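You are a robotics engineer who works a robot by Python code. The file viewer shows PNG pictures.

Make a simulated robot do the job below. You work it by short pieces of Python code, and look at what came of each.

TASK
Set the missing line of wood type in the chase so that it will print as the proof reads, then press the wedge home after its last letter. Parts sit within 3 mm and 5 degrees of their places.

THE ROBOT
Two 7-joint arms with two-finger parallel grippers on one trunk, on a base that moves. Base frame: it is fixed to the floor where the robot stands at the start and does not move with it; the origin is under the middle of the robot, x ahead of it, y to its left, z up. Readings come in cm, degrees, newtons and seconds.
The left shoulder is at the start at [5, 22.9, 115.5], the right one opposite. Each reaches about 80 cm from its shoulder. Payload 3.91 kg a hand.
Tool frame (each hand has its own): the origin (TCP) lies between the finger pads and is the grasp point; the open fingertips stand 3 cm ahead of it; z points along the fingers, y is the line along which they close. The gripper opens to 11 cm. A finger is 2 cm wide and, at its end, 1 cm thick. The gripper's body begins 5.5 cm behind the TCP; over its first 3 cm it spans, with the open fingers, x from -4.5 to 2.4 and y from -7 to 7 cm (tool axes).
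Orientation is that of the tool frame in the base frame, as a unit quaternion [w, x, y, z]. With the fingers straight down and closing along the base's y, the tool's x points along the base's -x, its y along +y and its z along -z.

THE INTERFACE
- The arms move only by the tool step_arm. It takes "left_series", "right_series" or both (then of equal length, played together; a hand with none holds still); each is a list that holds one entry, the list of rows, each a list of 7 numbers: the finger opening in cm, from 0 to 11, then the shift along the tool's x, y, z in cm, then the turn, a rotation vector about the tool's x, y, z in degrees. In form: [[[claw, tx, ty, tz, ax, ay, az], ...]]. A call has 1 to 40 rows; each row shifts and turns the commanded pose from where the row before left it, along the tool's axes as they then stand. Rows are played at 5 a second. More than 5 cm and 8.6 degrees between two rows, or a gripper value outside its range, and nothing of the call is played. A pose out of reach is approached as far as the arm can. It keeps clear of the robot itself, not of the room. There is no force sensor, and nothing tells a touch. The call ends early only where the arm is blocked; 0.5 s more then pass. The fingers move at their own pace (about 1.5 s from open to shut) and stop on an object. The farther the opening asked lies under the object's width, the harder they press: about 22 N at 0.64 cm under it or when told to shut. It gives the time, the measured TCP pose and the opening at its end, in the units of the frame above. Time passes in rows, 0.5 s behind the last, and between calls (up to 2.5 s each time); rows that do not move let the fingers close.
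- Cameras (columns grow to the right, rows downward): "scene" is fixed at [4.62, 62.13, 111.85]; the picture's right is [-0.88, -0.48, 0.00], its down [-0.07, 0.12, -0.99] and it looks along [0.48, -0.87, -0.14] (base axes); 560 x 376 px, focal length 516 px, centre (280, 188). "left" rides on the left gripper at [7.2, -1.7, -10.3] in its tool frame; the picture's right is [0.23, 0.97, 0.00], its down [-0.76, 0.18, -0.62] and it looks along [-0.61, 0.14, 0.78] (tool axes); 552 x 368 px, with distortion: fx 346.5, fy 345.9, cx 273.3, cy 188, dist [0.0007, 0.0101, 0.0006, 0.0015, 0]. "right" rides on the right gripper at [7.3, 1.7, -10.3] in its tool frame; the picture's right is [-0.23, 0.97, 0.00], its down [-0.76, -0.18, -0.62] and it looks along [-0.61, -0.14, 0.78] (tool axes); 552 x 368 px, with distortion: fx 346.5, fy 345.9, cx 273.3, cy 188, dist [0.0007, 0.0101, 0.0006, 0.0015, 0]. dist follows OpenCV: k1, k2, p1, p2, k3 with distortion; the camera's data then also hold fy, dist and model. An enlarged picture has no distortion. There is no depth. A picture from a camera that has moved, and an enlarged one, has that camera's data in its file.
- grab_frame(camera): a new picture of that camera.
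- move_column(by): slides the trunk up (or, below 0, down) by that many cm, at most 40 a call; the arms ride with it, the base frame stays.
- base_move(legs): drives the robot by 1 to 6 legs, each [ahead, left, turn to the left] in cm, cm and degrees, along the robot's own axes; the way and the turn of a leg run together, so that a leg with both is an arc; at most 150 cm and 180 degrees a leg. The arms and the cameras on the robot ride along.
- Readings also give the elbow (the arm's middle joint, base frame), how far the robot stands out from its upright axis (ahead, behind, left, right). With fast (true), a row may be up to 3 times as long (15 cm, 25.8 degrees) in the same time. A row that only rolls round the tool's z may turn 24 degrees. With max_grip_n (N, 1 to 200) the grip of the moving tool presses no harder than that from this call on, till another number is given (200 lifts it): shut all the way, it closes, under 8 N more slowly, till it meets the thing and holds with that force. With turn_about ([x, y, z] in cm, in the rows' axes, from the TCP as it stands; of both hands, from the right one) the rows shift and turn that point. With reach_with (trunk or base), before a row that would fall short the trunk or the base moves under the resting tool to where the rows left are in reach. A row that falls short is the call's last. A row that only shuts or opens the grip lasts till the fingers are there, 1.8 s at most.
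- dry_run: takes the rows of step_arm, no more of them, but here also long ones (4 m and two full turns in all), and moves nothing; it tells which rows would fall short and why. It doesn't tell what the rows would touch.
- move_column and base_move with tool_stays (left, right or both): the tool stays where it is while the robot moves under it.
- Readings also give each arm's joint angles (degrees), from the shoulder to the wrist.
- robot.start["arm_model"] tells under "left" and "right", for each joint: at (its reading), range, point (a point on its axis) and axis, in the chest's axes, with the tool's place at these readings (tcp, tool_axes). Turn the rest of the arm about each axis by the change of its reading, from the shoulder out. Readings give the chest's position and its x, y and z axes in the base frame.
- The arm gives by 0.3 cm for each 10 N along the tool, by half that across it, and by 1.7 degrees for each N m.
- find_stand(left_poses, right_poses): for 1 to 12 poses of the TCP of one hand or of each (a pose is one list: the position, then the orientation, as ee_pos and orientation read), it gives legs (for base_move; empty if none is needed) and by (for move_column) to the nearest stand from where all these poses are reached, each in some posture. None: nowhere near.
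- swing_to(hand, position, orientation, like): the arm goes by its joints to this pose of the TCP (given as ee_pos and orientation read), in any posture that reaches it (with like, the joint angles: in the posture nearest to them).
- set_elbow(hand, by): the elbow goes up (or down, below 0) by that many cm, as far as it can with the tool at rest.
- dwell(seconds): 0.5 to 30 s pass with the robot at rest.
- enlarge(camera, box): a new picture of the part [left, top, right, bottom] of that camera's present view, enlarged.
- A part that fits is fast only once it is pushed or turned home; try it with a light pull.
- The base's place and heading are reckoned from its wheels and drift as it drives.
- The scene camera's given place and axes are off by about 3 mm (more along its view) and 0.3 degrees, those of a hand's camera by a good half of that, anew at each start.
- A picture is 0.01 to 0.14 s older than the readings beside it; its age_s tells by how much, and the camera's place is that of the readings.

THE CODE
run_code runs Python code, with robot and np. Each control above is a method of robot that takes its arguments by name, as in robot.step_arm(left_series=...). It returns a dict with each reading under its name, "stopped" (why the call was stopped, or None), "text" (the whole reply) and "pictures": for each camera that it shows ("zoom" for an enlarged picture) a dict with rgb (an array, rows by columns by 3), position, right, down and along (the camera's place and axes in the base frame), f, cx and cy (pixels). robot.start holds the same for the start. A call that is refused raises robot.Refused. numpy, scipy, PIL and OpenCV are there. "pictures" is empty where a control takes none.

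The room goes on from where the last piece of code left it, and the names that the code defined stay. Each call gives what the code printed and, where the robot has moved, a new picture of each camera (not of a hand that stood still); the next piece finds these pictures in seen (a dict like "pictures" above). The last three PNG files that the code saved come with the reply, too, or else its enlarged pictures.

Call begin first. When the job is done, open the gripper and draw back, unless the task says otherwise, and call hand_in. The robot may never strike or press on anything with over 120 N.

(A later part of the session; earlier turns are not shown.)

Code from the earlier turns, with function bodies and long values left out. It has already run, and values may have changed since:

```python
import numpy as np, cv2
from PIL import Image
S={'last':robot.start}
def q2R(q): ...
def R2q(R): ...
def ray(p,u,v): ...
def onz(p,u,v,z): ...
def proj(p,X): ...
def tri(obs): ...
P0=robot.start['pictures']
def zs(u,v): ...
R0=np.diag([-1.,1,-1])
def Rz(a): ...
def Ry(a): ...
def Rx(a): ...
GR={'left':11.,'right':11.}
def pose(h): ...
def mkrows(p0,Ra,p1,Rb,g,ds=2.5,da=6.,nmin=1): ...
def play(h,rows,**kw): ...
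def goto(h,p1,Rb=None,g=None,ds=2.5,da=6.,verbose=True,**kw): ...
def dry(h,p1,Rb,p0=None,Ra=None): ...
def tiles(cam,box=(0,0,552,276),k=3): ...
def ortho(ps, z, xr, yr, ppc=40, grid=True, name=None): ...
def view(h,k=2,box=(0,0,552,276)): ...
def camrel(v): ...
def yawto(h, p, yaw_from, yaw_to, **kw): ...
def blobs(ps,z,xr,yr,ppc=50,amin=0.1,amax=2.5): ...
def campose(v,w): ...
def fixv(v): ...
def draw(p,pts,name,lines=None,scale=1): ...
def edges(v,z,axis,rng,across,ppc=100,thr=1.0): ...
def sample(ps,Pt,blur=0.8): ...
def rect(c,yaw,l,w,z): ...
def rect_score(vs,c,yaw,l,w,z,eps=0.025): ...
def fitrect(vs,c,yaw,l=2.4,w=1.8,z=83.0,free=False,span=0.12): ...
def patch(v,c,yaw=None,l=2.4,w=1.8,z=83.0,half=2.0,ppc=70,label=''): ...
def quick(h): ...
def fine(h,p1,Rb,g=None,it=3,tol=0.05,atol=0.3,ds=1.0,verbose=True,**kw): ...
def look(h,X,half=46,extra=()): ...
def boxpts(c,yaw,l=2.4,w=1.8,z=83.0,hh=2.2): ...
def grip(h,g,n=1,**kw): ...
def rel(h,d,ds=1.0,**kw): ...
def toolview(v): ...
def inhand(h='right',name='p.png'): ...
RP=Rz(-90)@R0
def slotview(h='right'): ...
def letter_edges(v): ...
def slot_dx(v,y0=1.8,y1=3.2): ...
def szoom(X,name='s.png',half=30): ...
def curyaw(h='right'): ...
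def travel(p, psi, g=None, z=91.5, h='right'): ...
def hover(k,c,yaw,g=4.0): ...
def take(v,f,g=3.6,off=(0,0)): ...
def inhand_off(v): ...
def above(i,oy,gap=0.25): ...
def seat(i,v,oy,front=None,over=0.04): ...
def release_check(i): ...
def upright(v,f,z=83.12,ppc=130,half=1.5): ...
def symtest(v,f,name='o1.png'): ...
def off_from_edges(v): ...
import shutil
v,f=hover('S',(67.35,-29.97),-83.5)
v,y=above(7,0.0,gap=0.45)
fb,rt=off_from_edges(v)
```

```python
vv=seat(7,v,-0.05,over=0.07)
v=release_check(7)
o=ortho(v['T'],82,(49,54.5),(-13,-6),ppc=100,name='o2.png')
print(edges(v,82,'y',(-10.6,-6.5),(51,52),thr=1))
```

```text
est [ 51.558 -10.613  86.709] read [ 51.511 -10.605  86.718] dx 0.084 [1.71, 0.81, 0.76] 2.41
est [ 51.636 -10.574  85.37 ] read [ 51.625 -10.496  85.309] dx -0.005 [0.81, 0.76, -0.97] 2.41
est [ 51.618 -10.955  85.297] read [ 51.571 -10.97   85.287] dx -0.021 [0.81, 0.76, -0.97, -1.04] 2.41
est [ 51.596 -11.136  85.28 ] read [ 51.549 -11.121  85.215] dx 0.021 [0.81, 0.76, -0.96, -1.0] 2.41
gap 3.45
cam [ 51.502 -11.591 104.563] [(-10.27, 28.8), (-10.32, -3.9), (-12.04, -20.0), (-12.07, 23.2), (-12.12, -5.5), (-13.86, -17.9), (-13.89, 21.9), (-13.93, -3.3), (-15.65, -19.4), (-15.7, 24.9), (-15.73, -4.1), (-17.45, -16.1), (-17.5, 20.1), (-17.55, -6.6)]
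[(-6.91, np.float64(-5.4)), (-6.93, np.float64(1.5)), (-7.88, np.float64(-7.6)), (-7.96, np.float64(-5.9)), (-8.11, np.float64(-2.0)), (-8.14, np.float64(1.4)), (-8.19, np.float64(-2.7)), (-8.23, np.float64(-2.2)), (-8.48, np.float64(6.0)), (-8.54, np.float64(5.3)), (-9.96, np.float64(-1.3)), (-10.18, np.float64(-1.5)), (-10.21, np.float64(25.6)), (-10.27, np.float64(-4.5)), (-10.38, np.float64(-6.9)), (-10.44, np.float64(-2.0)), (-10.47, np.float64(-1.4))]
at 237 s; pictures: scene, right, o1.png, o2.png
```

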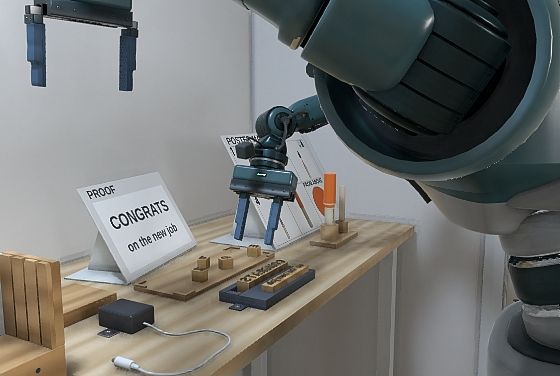

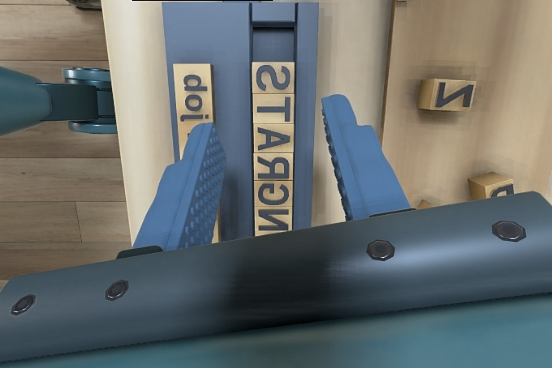

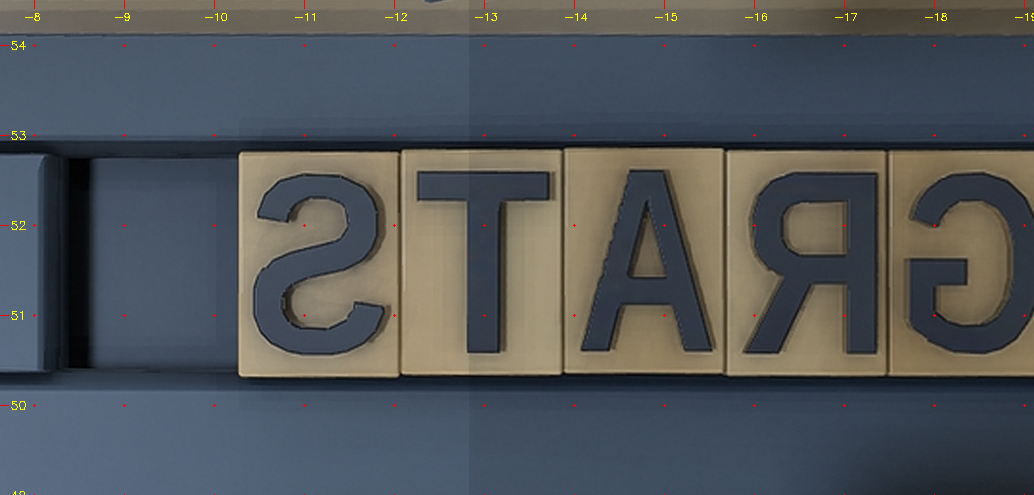

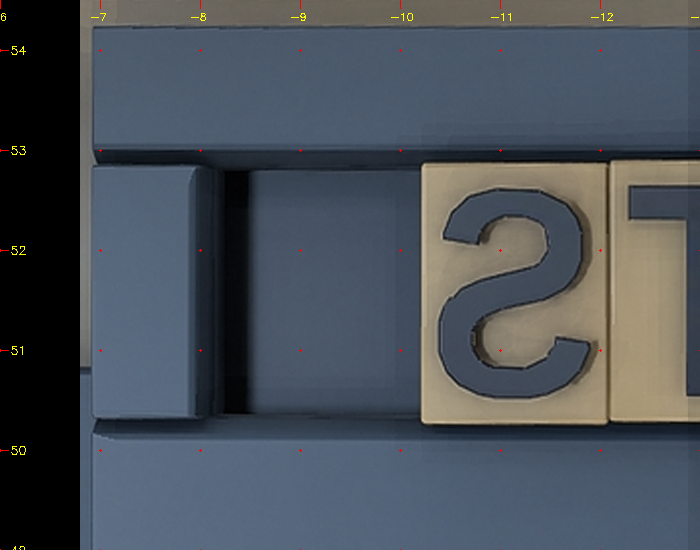

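```python
for psi in (0,90,-90):
    print(psi,robot.find_stand(left_poses=[[86,15.6,85.]+R2q(Rz(psi)@R0),[86,15.6,94.]+R2q(Rz(psi)@R0)])['text'])
print(onz(P0['left'],405,14,0),onz(P0['right'],105,35,0))
r=goto('right',[50,-18,100],Rz(-60)@R0,g=11)
print(dry('right',[40,-24,96],Rz(0)@R0))
```

```text
0 legs: [[7.5, 7.5, 0.0], [0.0, 0.0, -60.0]]
by: 0.0
90 legs: [[7.5, 7.5, 0.0], [0.0, 0.0, -60.0]]
by: 0.0
-90 legs: [[7.5, 7.5, 0.0], [0.0, 0.0, -60.0]]
by: 0.0
[47.158 57.062  0.   ] [ 47.396 -79.676   0.   ]
right at [ 50.09 -17.77 100.02] err [0.09 0.23 0.02] ang [-0.382  0.485 -0.001] gap 10.97
every row is in reach
at 239 s; pictures: scene, right
```

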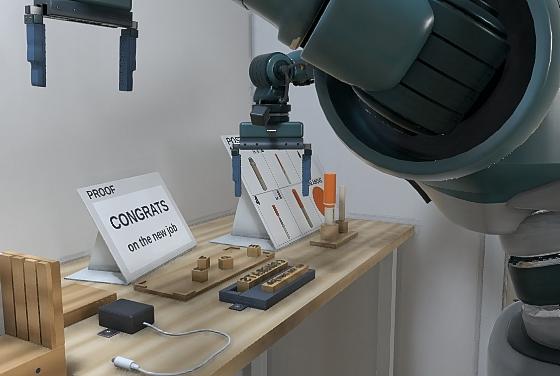

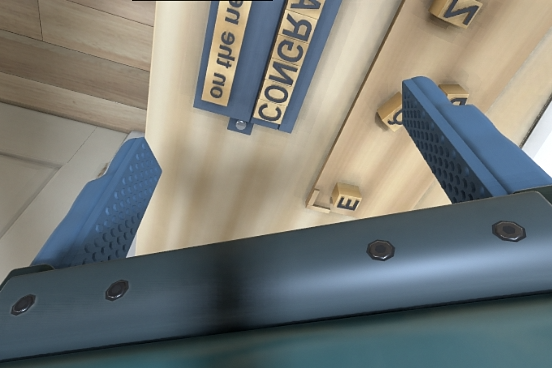

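```python
r=goto('right',[40,-20,100],Ry(35)@Rz(-20)@R0)
B1=robot.grab_frame(camera='right')['pictures']['right'];Image.fromarray(B1['rgb']).save('p.png')
print(B1['position'],B1['along'])
r=goto('right',[38,-24,97],Rz(0)@R0)
print(r['text'])
```

```text
right at [ 39.98 -20.35  99.95] err [-0.02 -0.35 -0.05] ang [ 0.118 -0.519  0.19 ] gap 10.97
[ 40.7  -16.11 111.94] [-0.012 -0.34  -0.94 ]
right at [ 38.01 -23.81  97.04] err [0.01 0.19 0.04] ang [0.115 0.344 0.   ] gap 10.97
time: 243.0
left_ee_pos: [59.98, 13.95, 118.01]
left_orientation: [0.041, 0.111, 0.993, 0.003]
left_finger_gap: 11.01
left_joint angles: [122.6, 26.9, -101.5, 76.8, -66.2, 97.1, -143.8]
left_elbow: [38.09, 35.27, 130.59]
right_ee_pos: [38.01, -23.81, 97.04]
right_orientation: [-0.003, 0.0, 1.0, 0.001]
right_finger_gap: 10.97
right_joint angles: [109.1, 68.9, -109.6, 140.5, -86.7, 83.8, -109.7]
right_elbow: [26.11, -51.44, 119.24]
right joints allow a turn about the tool's z of: [280.0, -60.0]
trunk travel left (down, up): [-37.5, 12.8]
robot x, y, heading: [8.65, 0.0, 0.0]
stands out: [55.5, 29.5, 42.0, 57.2]
chest position: [8.67, 0.03, 115.52]
chest axes: [[1.0, -0.0002, -0.0001], [0.0002, 1.0, 0.0], [0.0001, 0.0, 1.0]]
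at 243 s; pictures: scene, right, p.png
```

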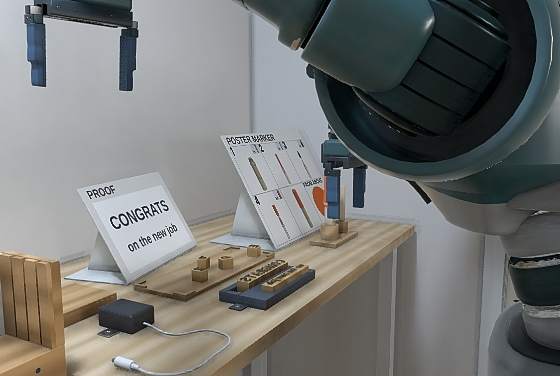

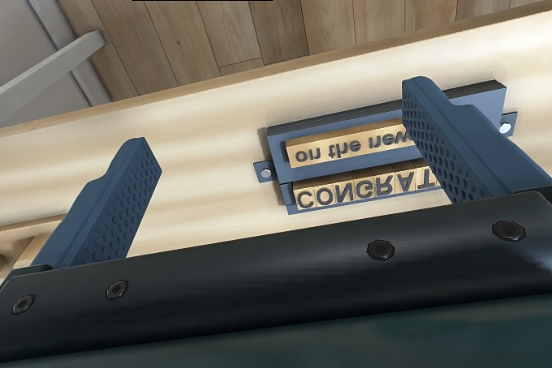

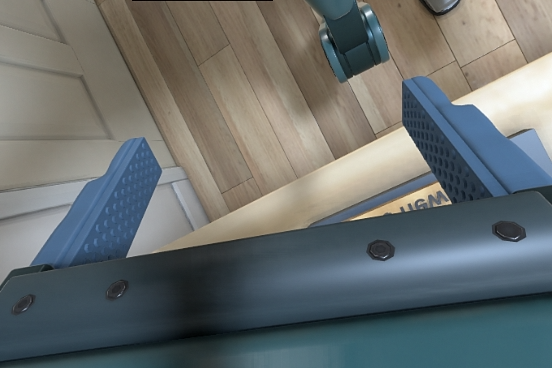

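```python
print(onz(B1,365,72,5))
r=goto('right',[39,-22,104],Rz(0)@R0)
r=goto('left',[56,16,106],Rz(0)@R0)
r=robot.base_move(legs=[[18,0,0]]);S['last']=r
print(r['text'])
```

```text
[ 21.374 -13.687   5.   ]
right at [ 38.89 -22.08 104.08] err [-0.11 -0.08  0.08] ang [-0.115  0.115 -0.115] gap 10.97
left at [ 55.9   16.1  105.97] err [-0.1   0.1  -0.03] ang [ 0.    -0.458 -0.115] gap 11.01
time: 247.6
left_ee_pos: [73.32, 15.77, 105.95]
left_orientation: [0.003, 0.003, 1.0, 0.0]
left_finger_gap: 11.01
left_joint angles: [115.1, 36.5, -107.0, 96.2, -70.5, 86.4, -124.1]
left_elbow: [54.97, 39.63, 126.06]
right_ee_pos: [56.28, -22.25, 104.06]
right_orientation: [0.0, 0.002, 1.0, -0.001]
right_finger_gap: 10.97
right_joint angles: [118.4, 63.7, -103.0, 136.6, -72.5, 89.8, -108.5]
right_elbow: [45.04, -49.72, 122.23]
trunk travel left (down, up): [-37.6, 12.7]
robot x, y, heading: [26.09, -0.05, -0.5]
stands out: [51.9, 29.5, 46.7, 55.9]
chest position: [26.06, -0.15, 115.59]
chest axes: [[1.0, -0.0019, -0.0003], [0.0019, 1.0, 0.0], [0.0003, 0.0, 1.0]]
at 248 s; pictures: scene, right, left
```

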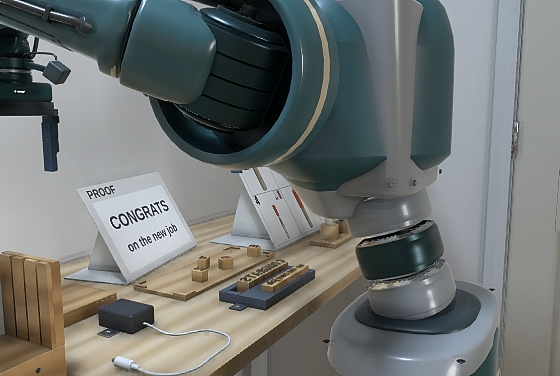

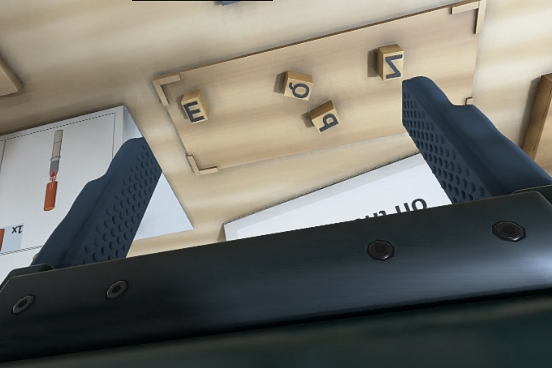

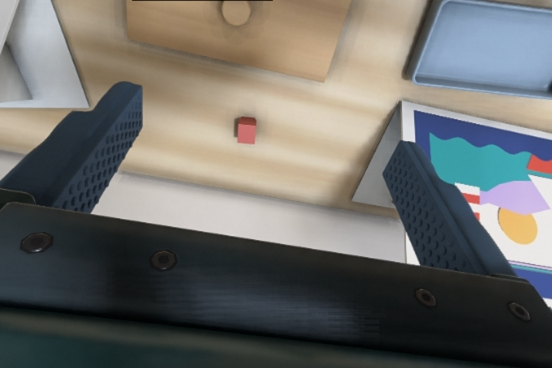

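```python
LV=[]
def rawlook(h,X,half=40):
    f=robot.grab_frame(camera=h)
    v=dict(f=f['pictures'][h],t=[],p=np.array(f[h+'_ee_pos'],float) if h+'_ee_pos' in f else pose(h)[0],R=q2R(f[h+'_orientation']) if h+'_orientation' in f else pose(h)[1],h=h)
    u,w=proj(v['f'],X)[0];u=np.clip(u,half*1.5,552-half*1.5);w=np.clip(w,half,368-half)
    v['t'].append(robot.enlarge(camera=h,box=[int(u-half*1.5),int(w-half),int(u-half*1.5)+int(3*half),int(w-half)+2*half])['pictures']['zoom'])
    return v
print(onz(seen['left'],246,135,82.5))
WX=np.array([86,15.5,81.5])
LV.append(rawlook('left',WX,31))
print(dry('left',[84,15.5,92],Rz(0)@R0))
r=goto('left',[83,15.5,98],Rz(0)@R0)
r=goto('left',[84,15.5,91],Rz(0)@R0);print(r['left_joint angles'])
LV.append(rawlook('left',WX,40))
Image.fromarray(LV[-1]['t'][0]['rgb']).save('p.png')
print(dry('left',[85,15.5,91],Rz(90)@R0))
```

```text
[85.775 15.374 82.5  ]
every row is in reach
left at [83.07 15.54 98.02] err [0.07 0.04 0.02] ang [-0.115  0.229  0.   ] gap 11.01
left at [84.05 15.47 91.  ] err [ 0.05 -0.03  0.  ] ang [-0.115  0.229  0.   ] gap 11.01
[96.0, 22.1, -112.0, 64.7, -76.0, 74.8, -140.2]
every row is in reach
at 250 s; pictures: scene, left, p.png
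```

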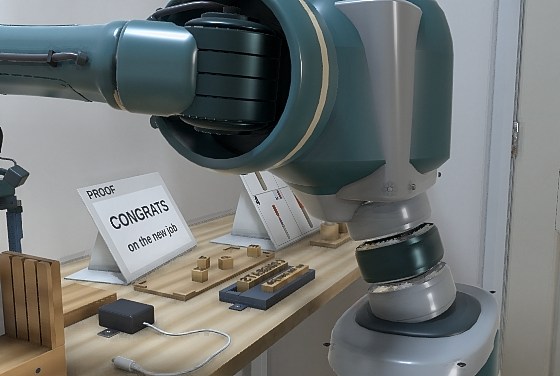

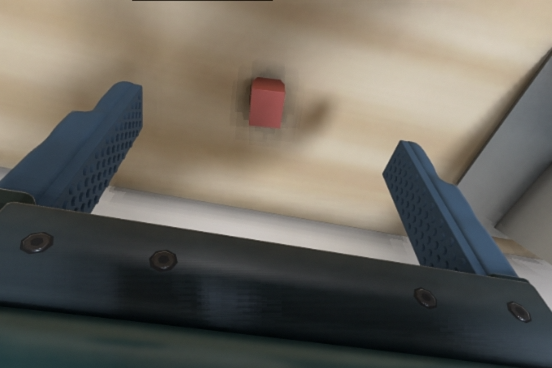

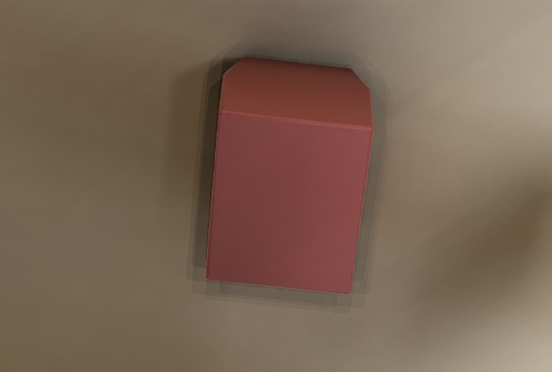

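```python
Image.fromarray(LV[0]['t'][0]['rgb']).save('o1.png')
print('table back edge',onz(LV[1]['f'],273,215,80),onz(LV[0]['f'],273,195,80))
def redcorners(p):
    im=p['rgb'].astype(float);m=(im[...,0]-im[...,1])>28
    return m
pB=LV[1]['t'][0]
cB=[(222,111),(372,127),(350,293),(207,277)]
for z in (82.0,82.5,83.0):
    q=np.array([onz(pB,u,w,z) for u,w in cB]);print(z,q.mean(0),np.linalg.norm(q[0]-q[1]),np.linalg.norm(q[1]-q[2]),np.degrees(np.arctan2(*(q[2]-q[1]+q[3]-q[0])[[1,0]])))
print(onz(pB,243,58,80),onz(pB,349,69,80))
```

```text
table back edge [96.182 18.383 80.   ] [95.659 20.689 80.   ]
82.0 [85.98  15.602 82.   ] 1.9101458264824536 2.3807162534004247 6.584131032396671
82.5 [85.745 15.559 82.5  ] 1.8608135479059469 2.3192308129717047 6.584131032396674
83.0 [85.51  15.515 83.   ] 1.8114812693294386 2.2577453725429706 6.584131032396632
[84.944 14.717 80.   ] [84.764 16.161 80.   ]
at 250 s; pictures: o1.png
```

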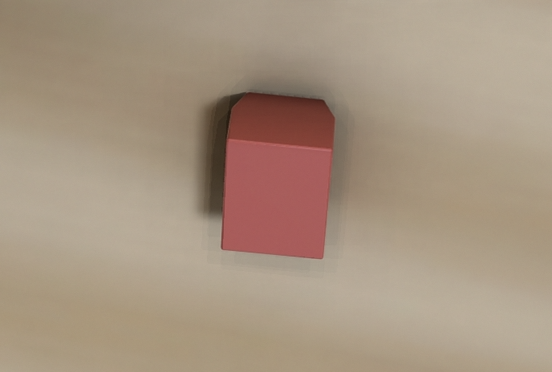

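```python
pA=LV[0]['t'][0];cA=[(228,139),(332,148),(323,258),(221,249)]
for a,b in zip(cA,cB): print(tri([(pA,*a),(pB,*b)]))
print(onz(pA,245,93,80),onz(pA,324,99,80),onz(pA,231,111,80.5),onz(pA,335,118,80.5))
print(pA['position'],pB['position'])
r=goto('left',[85.9,15.6,89],Rz(6.6)@R0,g=4.5)
LV.append(rawlook('left',WX,50))
pC=LV[-1]['t'][0];Image.fromarray(pC['rgb']).save('p.png')
```

```text
(array([84.863, 14.426, 82.081]), [0.09, 0.09])
(array([84.559, 16.317, 82.225]), [0.08, 0.08])
(array([86.521, 16.53 , 82.915]), [0.06, 0.06])
(array([86.656, 14.645, 83.055]), [0.08, 0.08])
[84.923 14.512 80.   ] [84.708 16.033 80.   ] [85.1   14.306 80.5  ] [84.801 16.29  80.5  ]
[ 66.02  14.12 116.33] [ 76.88  13.91 101.36]
left at [85.77 15.7  88.97] err [-0.13  0.1  -0.03] ang [ 0.235 -0.101  0.052] gap 4.48
at 251 s; pictures: scene, left, p.png
```

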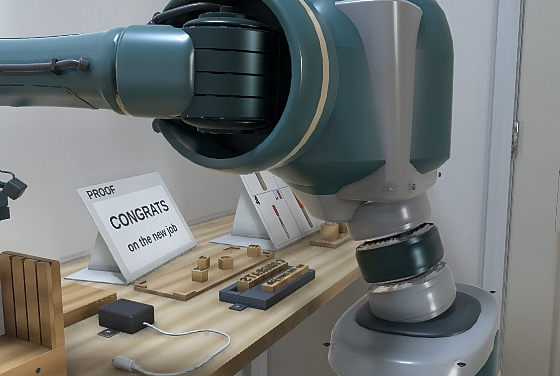

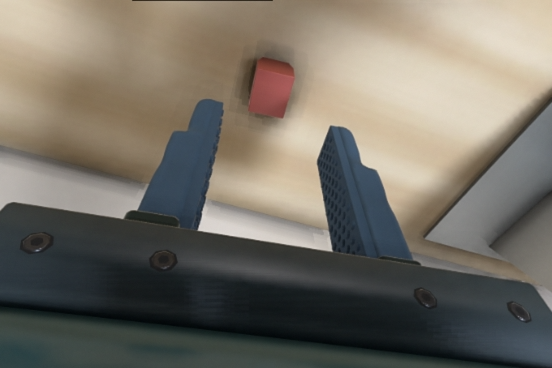

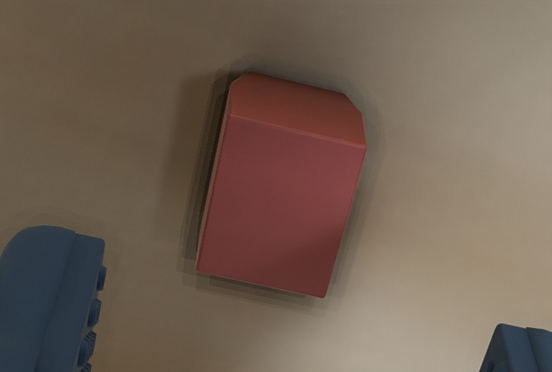

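```python
q=np.array([onz(pC,u,w,82.0) for u,w in [(231,115),(367,148),(325,297),(197,270)]]);print(q,q.mean(0),np.linalg.norm(q[0]-q[1]),np.linalg.norm(q[1]-q[2]))
print(onz(pC,245,72,80),onz(pC,345,95,80))
cw=q.mean(0)
r=goto('left',[cw[0],cw[1],86],Rz(6.6)@R0,ds=1)
r=goto('left',[cw[0],cw[1],83.9],Rz(6.6)@R0,ds=0.6)
Image.fromarray(rawlook('left',WX,60)['t'][0]['rgb']).save('o1.png')
r=grip('left',0.,n=3,max_grip_n=15)
r=rel('left',[0,0,1],ds=.5);r=rel('left',[0,0,9],ds=2)
print(r['left_finger_gap'])
Image.fromarray(rawlook('left',pose('left')[0]-[0,0,3],60)['t'][0]['rgb']).save('p.png')
```

```text
[[85.024 14.446 82.   ]
 [84.821 16.374 82.   ]
 [87.163 16.64  82.   ]
 [87.393 14.693 82.   ]] [86.1   15.538 82.   ] 1.9393403981987483 2.3568478049105535
[85.045 14.602 80.   ] [84.856 16.136 80.   ]
left at [85.99 15.59 85.91] err [-0.11   0.052 -0.09 ] ang [ 0.235 -0.101  0.052] gap 4.48
left at [86.32 15.49 83.95] err [ 0.22  -0.048  0.05 ] ang [-0.317 -0.477  0.281] gap 4.48
gap 1.92
1.92
at 257 s; pictures: scene, left, o1.png, p.png
```

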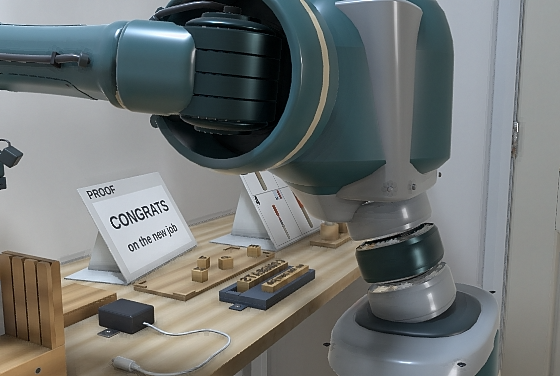

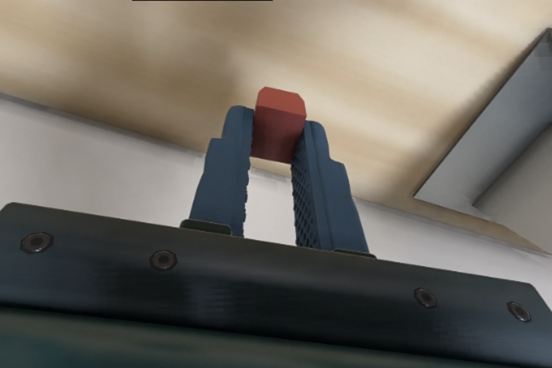

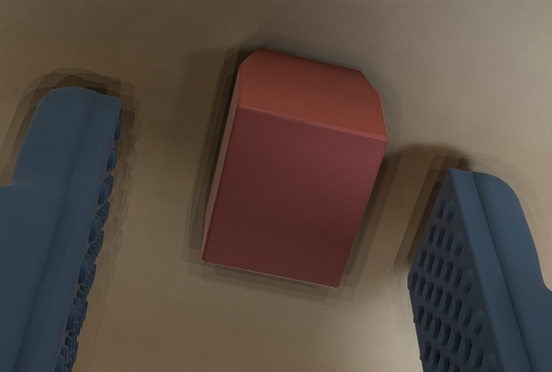

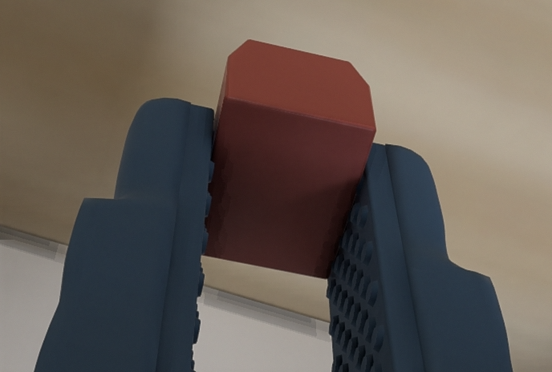

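```python
r=goto('left',[80,14,101],Rz(0)@R0,ds=2)
r=goto('right',[58,-30,106],Rz(0)@R0)
r=robot.base_move(legs=[[-17.4,0,0]]);S['last']=r
print(r['text'])
print(dry('left',[55,0,92],Rz(0)@R0))
r=goto('left',[52,0,100],Rz(0)@R0,ds=2)
r=goto('left',[50,0,94],Ry(12)@R0,ds=2)
```

```text
left at [ 79.81  14.   101.08] err [-0.19  0.    0.08] ang [0. 0. 0.] gap 1.92
right at [ 58.04 -30.03 105.83] err [ 0.04 -0.03 -0.17] ang [ 0.     0.    -0.229] gap 10.97
time: 261.9
left_ee_pos: [62.64, 14.03, 101.2]
left_orientation: [-0.001, 0.0, 1.0, 0.0]
left_finger_gap: 1.92
left_joint angles: [106.7, 27.2, -107.8, 79.1, -73.4, 83.4, -131.3]
left_elbow: [41.64, 34.97, 122.78]
right_ee_pos: [40.81, -30.08, 105.81]
right_orientation: [0.001, 0.003, 1.0, -0.001]
right_finger_gap: 10.97
right_joint angles: [119.3, 76.7, -100.8, 130.2, -73.4, 99.2, -125.7]
right_elbow: [22.08, -52.68, 119.53]
trunk travel left (down, up): [-37.4, 12.9]
robot x, y, heading: [8.98, -0.32, 0.0]
stands out: [58.4, 29.5, 42.5, 59.0]
chest position: [8.99, -0.22, 115.48]
chest axes: [[1.0, -0.004, 0.0004], [0.004, 1.0, 0.0], [-0.0004, 0.0, 1.0]]
every row is in reach
left at [ 52.14  -0.17 100.03] err [ 0.14 -0.17  0.03] ang [0.    0.115 0.   ] gap 1.92
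left at [49.79  0.16 93.85] err [-0.21  0.16 -0.15] ang [-0.012 -0.066 -0.114] gap 1.92
at 266 s; pictures: scene, right, left
```

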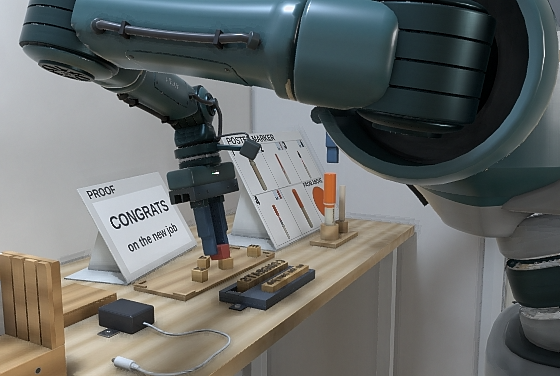

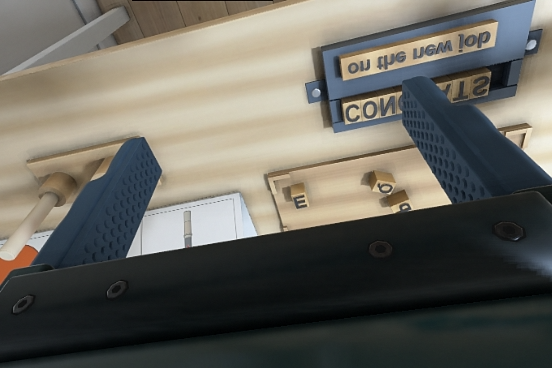

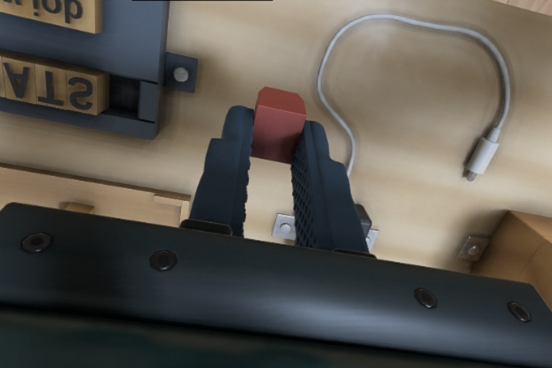

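```python
pl=seen['left'];print(onz(pl,319,80,80.2),onz(pl,353,140,80.2),onz(pl,196,75,80.2),onz(pl,158,137,80))
r=goto('left',[54,-0.8,88],Rz(0)@R0,ds=1.5)
r=goto('left',[54,-0.8,84.6],Rz(0)@R0,ds=0.8)
z0=pose('left')[0][2]
r=rel('left',[0,0,83.95-z0],ds=0.2);print(r['left_ee_pos'],r['left_finger_gap'])
Image.fromarray(rawlook('left',pose('left')[0]-[0,0,3],60)['t'][0]['rgb']).save('p.png')
r=grip('left',3.6,n=2)
r=rel('left',[0,0,2],ds=.7);r=rel('left',[0,0,12],ds=2.5)
r=goto('left',[46,24,108],Rz(0)@R0,g=11)
```

```text
[48.057  3.713 80.2  ] [51.822  7.555 80.2  ] [49.567 -4.8   80.2  ] [54.724 -7.058 80.   ]
left at [54.03 -0.9  87.91] err [ 0.03 -0.1  -0.09] ang [0.115 0.    0.   ] gap 1.92
left at [54.14 -0.85 84.69] err [ 0.14 -0.05  0.09] ang [-0.229 -0.229  0.115] gap 1.92
[54.16, -0.69, 83.97] 1.92
gap 3.61
left at [ 45.99  24.14 108.3 ] err [-0.01  0.14  0.3 ] ang [0.115 0.    0.   ] gap 10.96
at 276 s; pictures: scene, left, p.png
```

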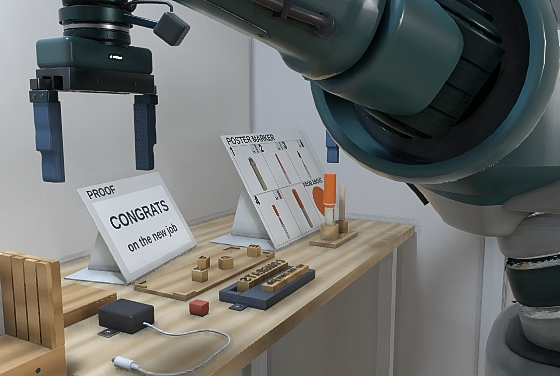

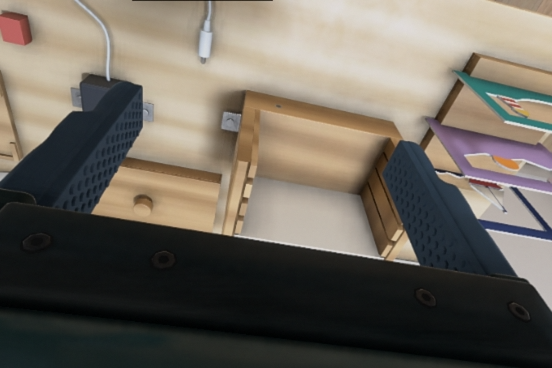

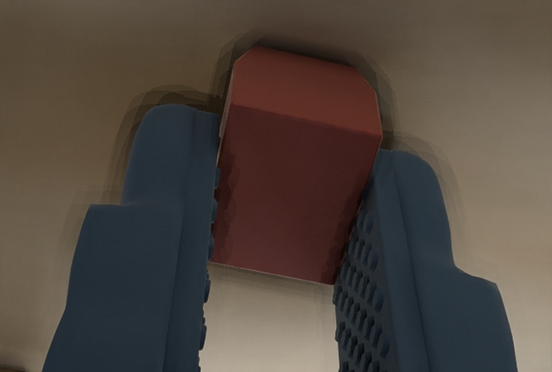

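```python
r=goto('right',[50,-20,100],Rz(-45)@R0,g=6)
r=goto('right',[51.5,-12.5,92],Rx(22)@Rz(-77)@R0)
v=quick('right');v['t']=tiles('right',box=(184,0,368,230),k=3);fixv(v);vG=v
o=ortho(v['T'],82,(48,55.5),(-17,-5),ppc=80,name='o1.png')
print(v['F']['position'])
print('x',edges(v,82,'x',(49.6,54.8),(-9.8,-8.9),thr=1))
print('x far',edges(v,82,'x',(53.8,54.8),(-8,-7.3),thr=1),edges(v,82,'x',(53.8,54.8),(-17,-16),thr=1))
print('y',edges(v,82,'y',(-10.6,-6.3),(51,52),thr=1))
r=goto('right',[53,-5,91],Rx(22)@Rz(-77)@R0)
v=quick('right');v=look('right',[54,-0.8,81.5],half=46);vW=v
o=ortho(v['T'],82,(51.5,56.5),(-3.5,1.5),ppc=100,name='o2.png')
z=szoom([53,-4,81.5],half=31)
```

```text
right at [ 49.99 -20.05 100.12] err [-0.01 -0.05  0.12] ang [-0.088 -0.212 -0.028] gap 6.12
right at [ 51.69 -12.43  91.8 ] err [ 0.19  0.07 -0.2 ] ang [-0.082 -0.075  0.14 ] gap 5.97
[ 51.64   -9.342 104.479]
x [(54.56, np.float64(-1.6)), (54.45, np.float64(-2.7)), (54.17, np.float64(-11.9)), (54.13, np.float64(6.7)), (52.99, np.float64(-2.8)), (52.93, np.float64(-10.1)), (52.77, np.float64(-3.6)), (52.73, np.float64(10.7)), (52.7, np.float64(-1.3)), (52.45, np.float64(1.0)), (50.38, np.float64(-1.7)), (50.3, np.float64(-3.8)), (50.24, np.float64(2.5)), (50.12, np.float64(2.2)), (50.03, np.float64(6.4))]
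x far [(54.55, np.float64(-1.5)), (54.45, np.float64(-2.6)), (54.21, np.float64(1.7)), (54.17, np.float64(-15.7)), (54.13, np.float64(7.7))] [(54.59, np.float64(-1.5)), (54.46, np.float64(-2.9)), (54.16, np.float64(-8.6)), (54.12, np.float64(2.7))]
y [(-6.68, np.float64(-1.5)), (-6.79, np.float64(-2.2)), (-7.04, np.float64(-8.0)), (-7.08, np.float64(1.7)), (-8.02, np.float64(-7.7)), (-8.08, np.float64(-6.9)), (-8.21, np.float64(-1.8)), (-8.23, np.float64(4.7)), (-8.53, np.float64(6.0)), (-8.57, np.float64(5.1)), (-10.09, np.float64(-1.1)), (-10.41, np.float64(4.5)), (-10.47, np.float64(14.2)), (-10.52, np.float64(-4.2))]
right at [52.96 -5.1  91.17] err [-0.04 -0.1   0.17] ang [0.285 0.379 0.155] gap 5.97
at 282 s; pictures: scene, right, o1.png, o2.png, s.png
```

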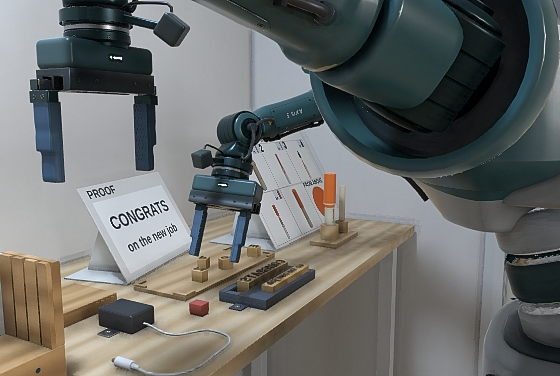

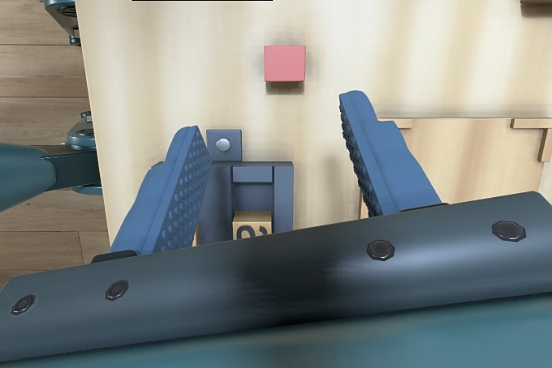

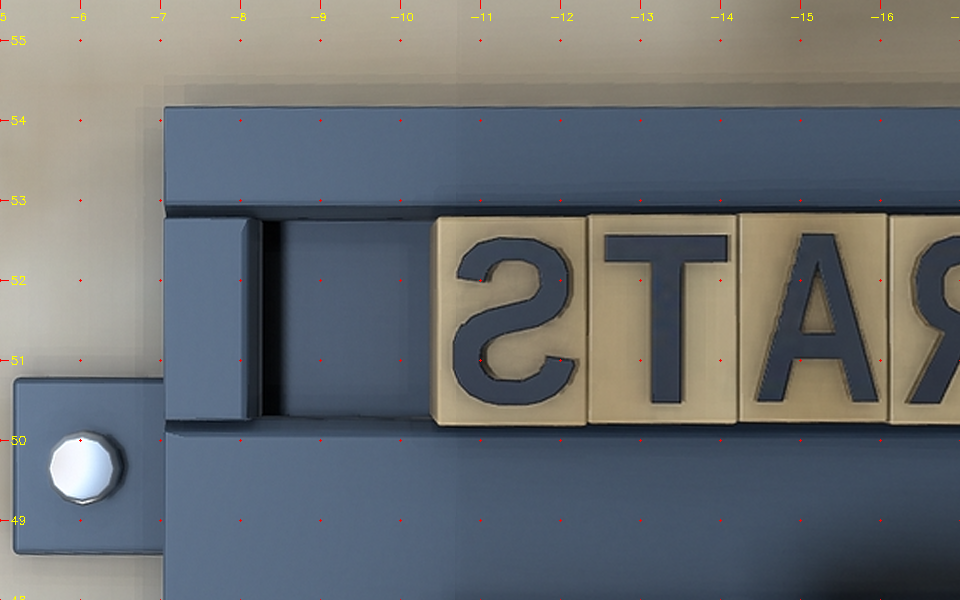

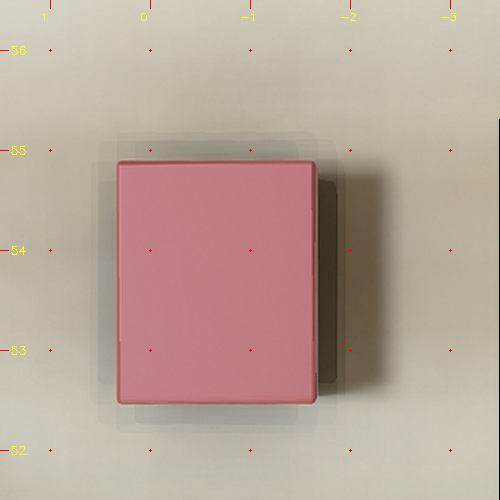

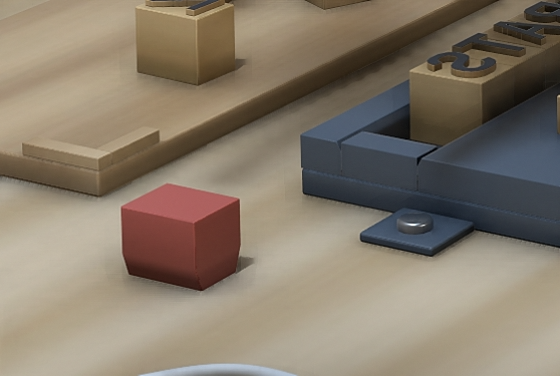

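```python
r=goto('right',[53.68,-0.67,91],RP,g=4.0)
v=fine('right',[53.68,-0.67,87.0],RP,it=1)
v=look('right',[53.68,-0.67,81.5])
f,s_=fitrect([v],(53.68,-0.67),0,l=2.42,w=2.0,z=82.0);print(f,v['pf'])
draw(v['T'][0],boxpts(f[:2],f[2],2.42,2.0,82.0,1.4),'p.png',scale=1.5)
Image.fromarray(patch(v,f[:2],f[2],2.42,2.0,82.0,half=2.4,ppc=110,label='W')).save('o1.png')
```

```text
right at [53.47 -0.73 91.14] err [-0.21 -0.06  0.14] ang [-0.324 -0.162 -0.162] gap 3.99
fine 1 [53.768 -0.629 87.06 ] err [0.088 0.041 0.06 ] ang [ 0.043 -0.054 -0.145]
[53.584 -0.84   0.206] [53.768 -0.629 87.06 ]
at 285 s; pictures: scene, right, p.png, o1.png
```

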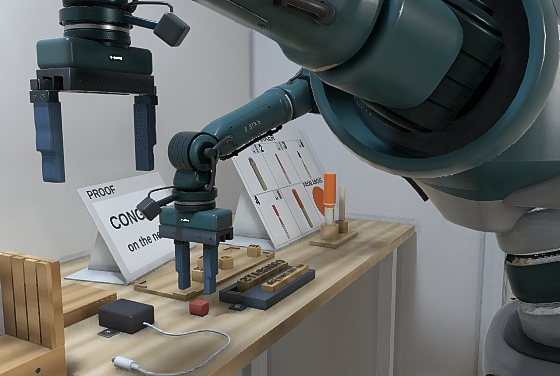

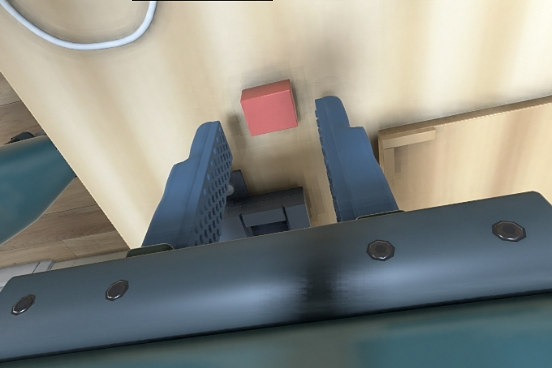

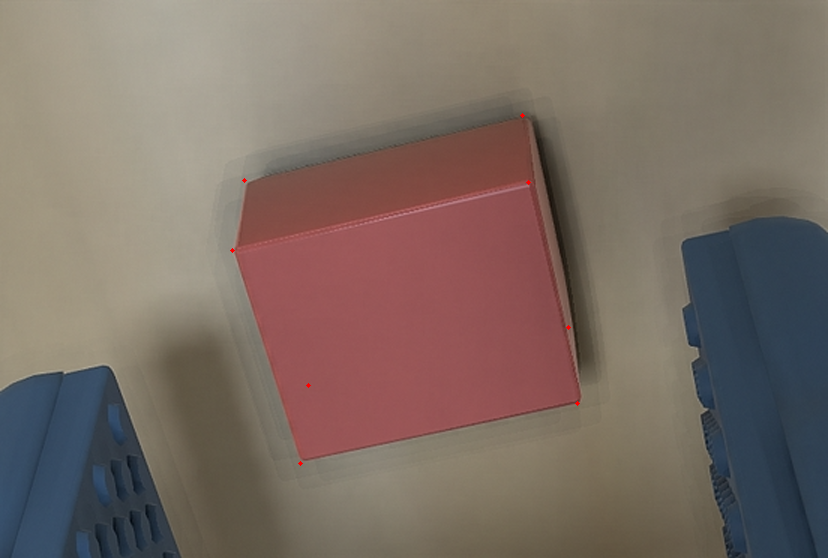

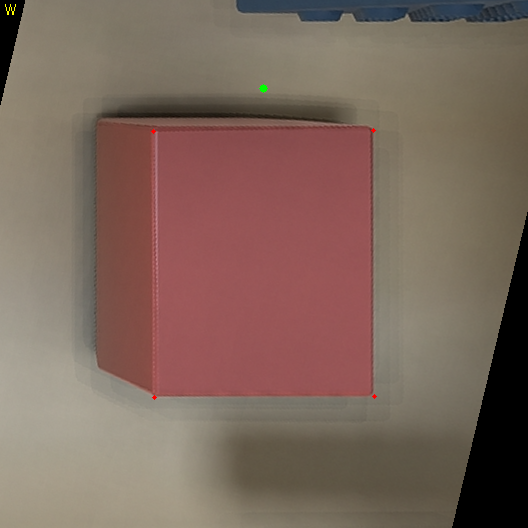

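```python
tgt=np.array([53.6,-0.77,84.4]);mid=tgt+[0,0,1.6];GR['right']=3.5
r=play('right',mkrows(v['pf'],v['Rf'],mid,RP,3.5,0.6,2)+mkrows(mid,RP,tgt,RP,3.5,0.4))
vv=quick('right');print(vv['pf'])
r=grip('right',0.,n=3,max_grip_n=20)
vv=slotview();print('on table',vv['pf'],letter_edges(vv))
r=rel('right',[0,0,1],ds=.5);r=rel('right',[0,0,4],ds=1.5)
r=goto('right',[51.48,-9.28,89.4],RP,ds=1.5)
v=fine('right',[51.48,-9.28,87.9],RP,it=1)
v=slotview();print(v['pf'],letter_edges(v),r['right_finger_gap'])
y=v['pf'][1]
print(edges(v,82,'x',(49.6,54.8),(-8.6,-8.3),thr=.8),edges(v,82,'y',(-9.0,-6.3),(51,52),thr=1))
o=ortho(v['T'],82,(48.5,54.5),(y-4,y+4),ppc=100,name='o1.png')
z=szoom([51.5,-9.5,83])
```

```text
[53.538 -0.717 84.312]
gap 2.33
on table [53.526 -0.707 84.302] [(1.77, -1.7), (1.67, -1.9), (1.59, -6.9), (1.56, 2.8), (0.98, 6.4), (0.91, -5.7), (-1.04, -3.2), (-1.12, 1.6)]
right at [51.69 -9.19 89.4 ] err [0.21 0.09 0.  ] ang [-0.243  0.081 -0.162] gap 2.33
fine 1 [51.345 -9.305 87.955] err [-0.135 -0.025  0.055] ang [ 0.287 -0.006 -0.024]
[51.345 -9.305 87.955] [(1.59, 11.8), (0.98, 4.7), (0.91, -5.3), (-1.02, -6.0), (-1.12, 4.1)] 2.33
[(54.63, np.float64(-2.1)), (54.55, np.float64(-2.3)), (54.48, np.float64(-2.1)), (54.29, np.float64(-3.0)), (54.23, np.float64(-4.9)), (54.2, np.float64(2.1)), (53.0, np.float64(-7.0)), (52.86, np.float64(1.1)), (52.52, np.float64(0.9)), (50.52, np.float64(-1.4)), (50.47, np.float64(-4.4)), (50.42, np.float64(2.4)), (50.34, np.float64(3.9)), (50.17, np.float64(1.5)), (50.11, np.float64(3.2))] [(-6.54, np.float64(-16.1)), (-6.58, np.float64(3.0)), (-6.64, np.float64(1.5)), (-6.68, np.float64(-2.3)), (-6.72, np.float64(3.6)), (-7.0, np.float64(3.2)), (-7.02, np.float64(-1.9)), (-7.96, np.float64(-3.2)), (-8.03, np.float64(-6.4)), (-8.09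, np.float64(-3.5)), (-8.16, np.float64(3.4))]
at 292 s; pictures: scene, right, o1.png, s.png
```

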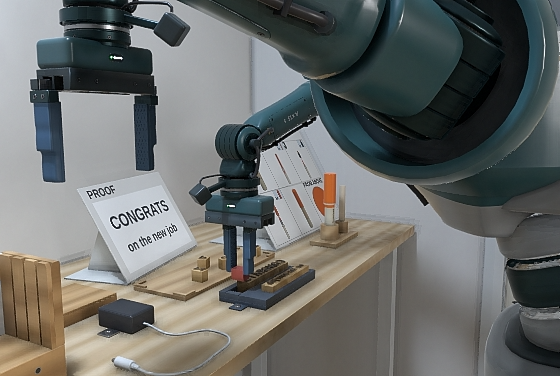

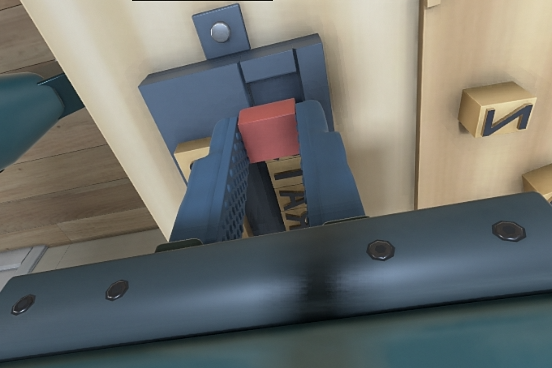

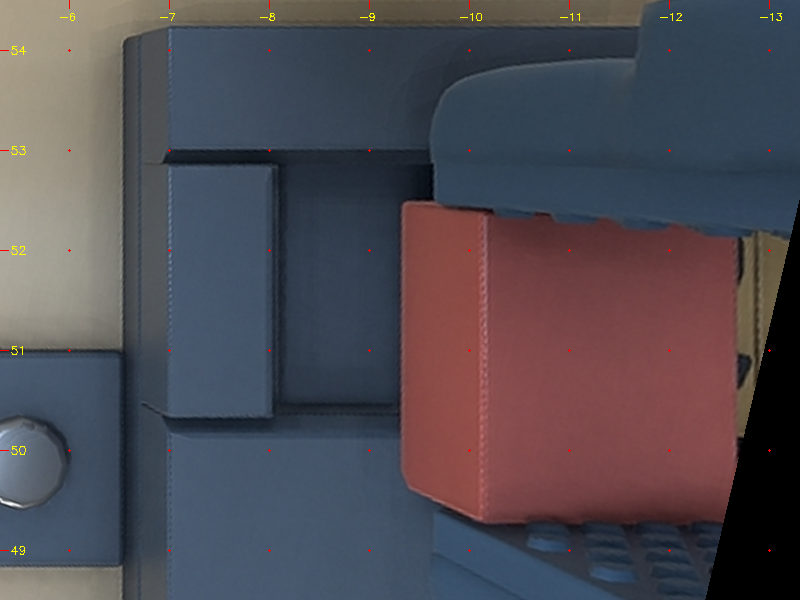

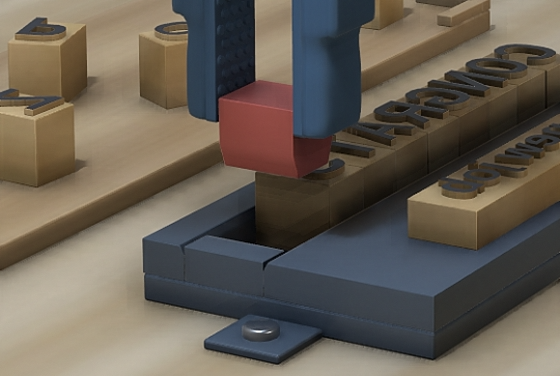

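```python
def wmeas(v):
    e=edges(v,82,'x',(49.6,54.8),(-7.85,-7.3),thr=.8)
    o=[q for q in e if abs(q[0]-54.2)<.25];xo=min(o,key=lambda q:q[1])[0]
    ey=edges(v,82,'y',(-8.6,-6.3),(51,52),thr=1.5)
    print('pf',v['pf'],'dx %.3f'%(xo-2.68-v['pf'][0]),[(a,float(b)) for a,b in ey],letter_edges(v))
    return xo-2.68-v['pf'][0]
dx=wmeas(v)
r=rel('right',[0.2,0.05,-0.3]);v=slotview();dx=wmeas(v)
r=rel('right',[dx,0,-1.15],ds=0.3);v=slotview();dx=wmeas(v)
y=v['pf'][1]
o=ortho(v['T'],82,(48.5,54.5),(y-4,y+4),ppc=100,name='o1.png')
z=szoom([51.5,-9.5,83])
```

```text
pf [51.345 -9.305 87.955] dx 0.215 [(-6.54, -16.1), (-6.58, 3.0), (-6.64, 1.5), (-6.68, -2.3), (-6.72, 3.6), (-7.0, 3.2), (-7.02, -1.9), (-7.96, -3.2), (-8.03, -6.4), (-8.09, -3.5), (-8.16, 3.4)] [(1.59, 11.8), (0.98, 4.7), (0.91, -5.3), (-1.02, -6.0), (-1.12, 4.1)]
pf [51.56  -9.158 87.672] dx 0.000 [(-6.44, -15.9), (-6.48, 2.9), (-6.56, 1.5), (-6.6, -2.0), (-6.64, 3.3), (-6.92, 3.6), (-6.96, -2.3), (-7.88, -3.3), (-7.95, -5.7), (-8.02, -2.9), (-8.07, 2.8)] [(1.59, 11.4), (0.98, 4.7), (0.91, -5.3), (-1.02, -5.3)]
pf [51.553 -9.191 86.543] dx 0.017 [(-6.5, -15.2), (-6.54, 2.7), (-6.67, -1.7), (-6.71, 3.0), (-7.0, 3.4), (-7.04, -2.4), (-7.98, -3.2), (-8.04, -4.2), (-8.07, 1.6)] [(2.09, -3.5), (2.04, -4.3), (1.59, 8.1), (0.98, 5.0), (0.91, -5.3), (-1.02, -12.8)]
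at 294 s; pictures: scene, right, o1.png, s.png
```

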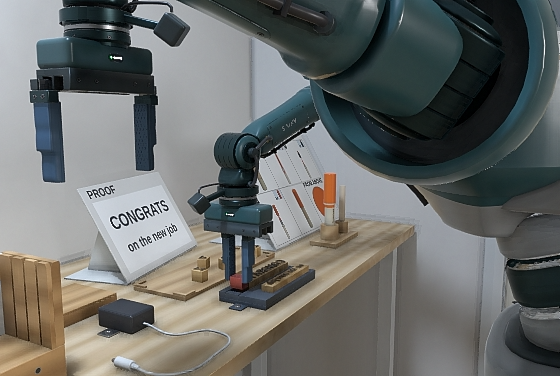

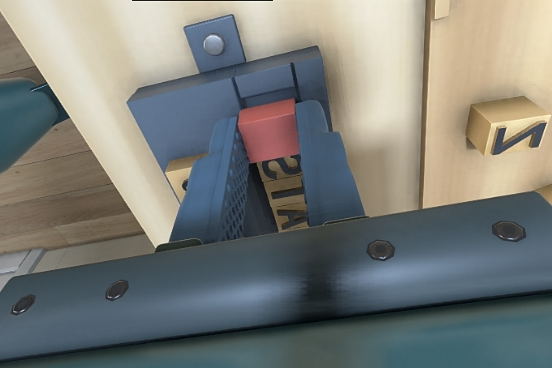

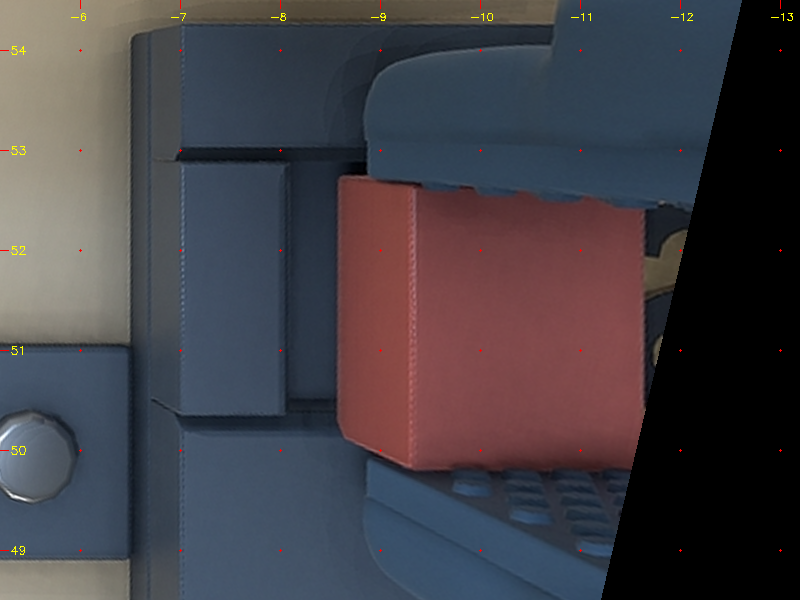

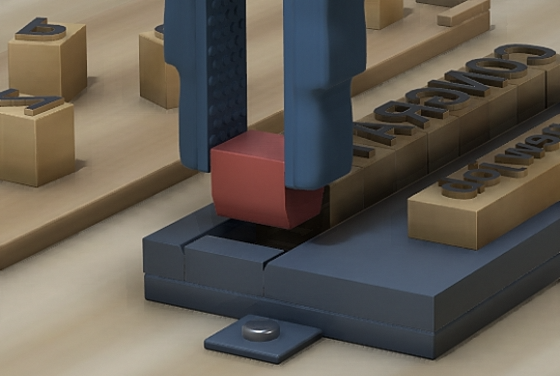

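```python
r=rel('right',[0.01,-0.06,-0.1]);
r=rel('right',[0,0,-0.5],ds=0.17);v=slotview();dx=wmeas(v)
r=rel('right',[dx*.7,0,-0.4],ds=0.14);v=slotview();dx=wmeas(v)
r=rel('right',[dx*.5,0,-0.35],ds=0.12);v=slotview();dx=wmeas(v)
print(r['stopped'],r['right_finger_gap'])
y=v['pf'][1]
o=ortho(v['T'],82,(48.5,54.5),(y-4,y+4),ppc=100,name='o1.png')
z=szoom([51.5,-9.5,83])
```

```text
pf [51.473 -9.309 85.859] dx 0.057 [(-6.47, -15.7), (-6.51, 2.6), (-6.64, -1.6), (-6.68, 3.0), (-7.0, 3.5), (-7.02, -2.8), (-7.96, -3.2), (-8.03, -5.8), (-8.06, 3.1), (-8.43, 2.8), (-8.47, 1.6)] [(1.97, -3.5), (1.92, -5.7), (1.88, 3.0), (1.56, 3.0), (0.98, 5.8), (0.91, -5.1), (-1.02, -6.3), (-1.1, -1.9)]
pf [51.543 -9.234 85.532] dx 0.017 [(-6.39, -14.3), (-6.43, 2.5), (-6.6, 2.7), (-6.92, 3.4), (-6.96, -2.5), (-7.89, -3.5), (-7.96, -6.4), (-8.0, 5.4), (-8.18, -3.9), (-8.22, 1.8), (-8.27, 2.3), (-8.31, 1.8)] [(1.84, -3.6), (1.79, -6.6), (1.75, 5.5), (1.59, -4.1), (1.5, 2.6), (0.98, 6.1), (0.91, -4.8), (-1.0, -1.5), (-1.02, 3.8)]
pf [51.46  -9.213 85.27 ] dx 0.020 [(-6.35, -17.3), (-6.41, 2.5), (-6.54, -1.7), (-6.58, 3.2), (-6.89, 4.2), (-6.93, -2.8), (-7.87, -3.7), (-7.92, -7.3), (-7.97, 5.2), (-8.04, -3.8), (-8.16, 2.6), (-8.27, 1.7), (-8.34, 1.6)] [(1.75, -3.9), (1.69, -7.6), (1.65, 5.3), (1.59, -4.0), (1.47, 2.7), (1.38, 1.8), (1.32, 1.7), (0.98, 7.5), (0.91, -5.4), (-1.02, -8.5)]
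None 2.33
at 297 s; pictures: scene, right, o1.png, s.png
```

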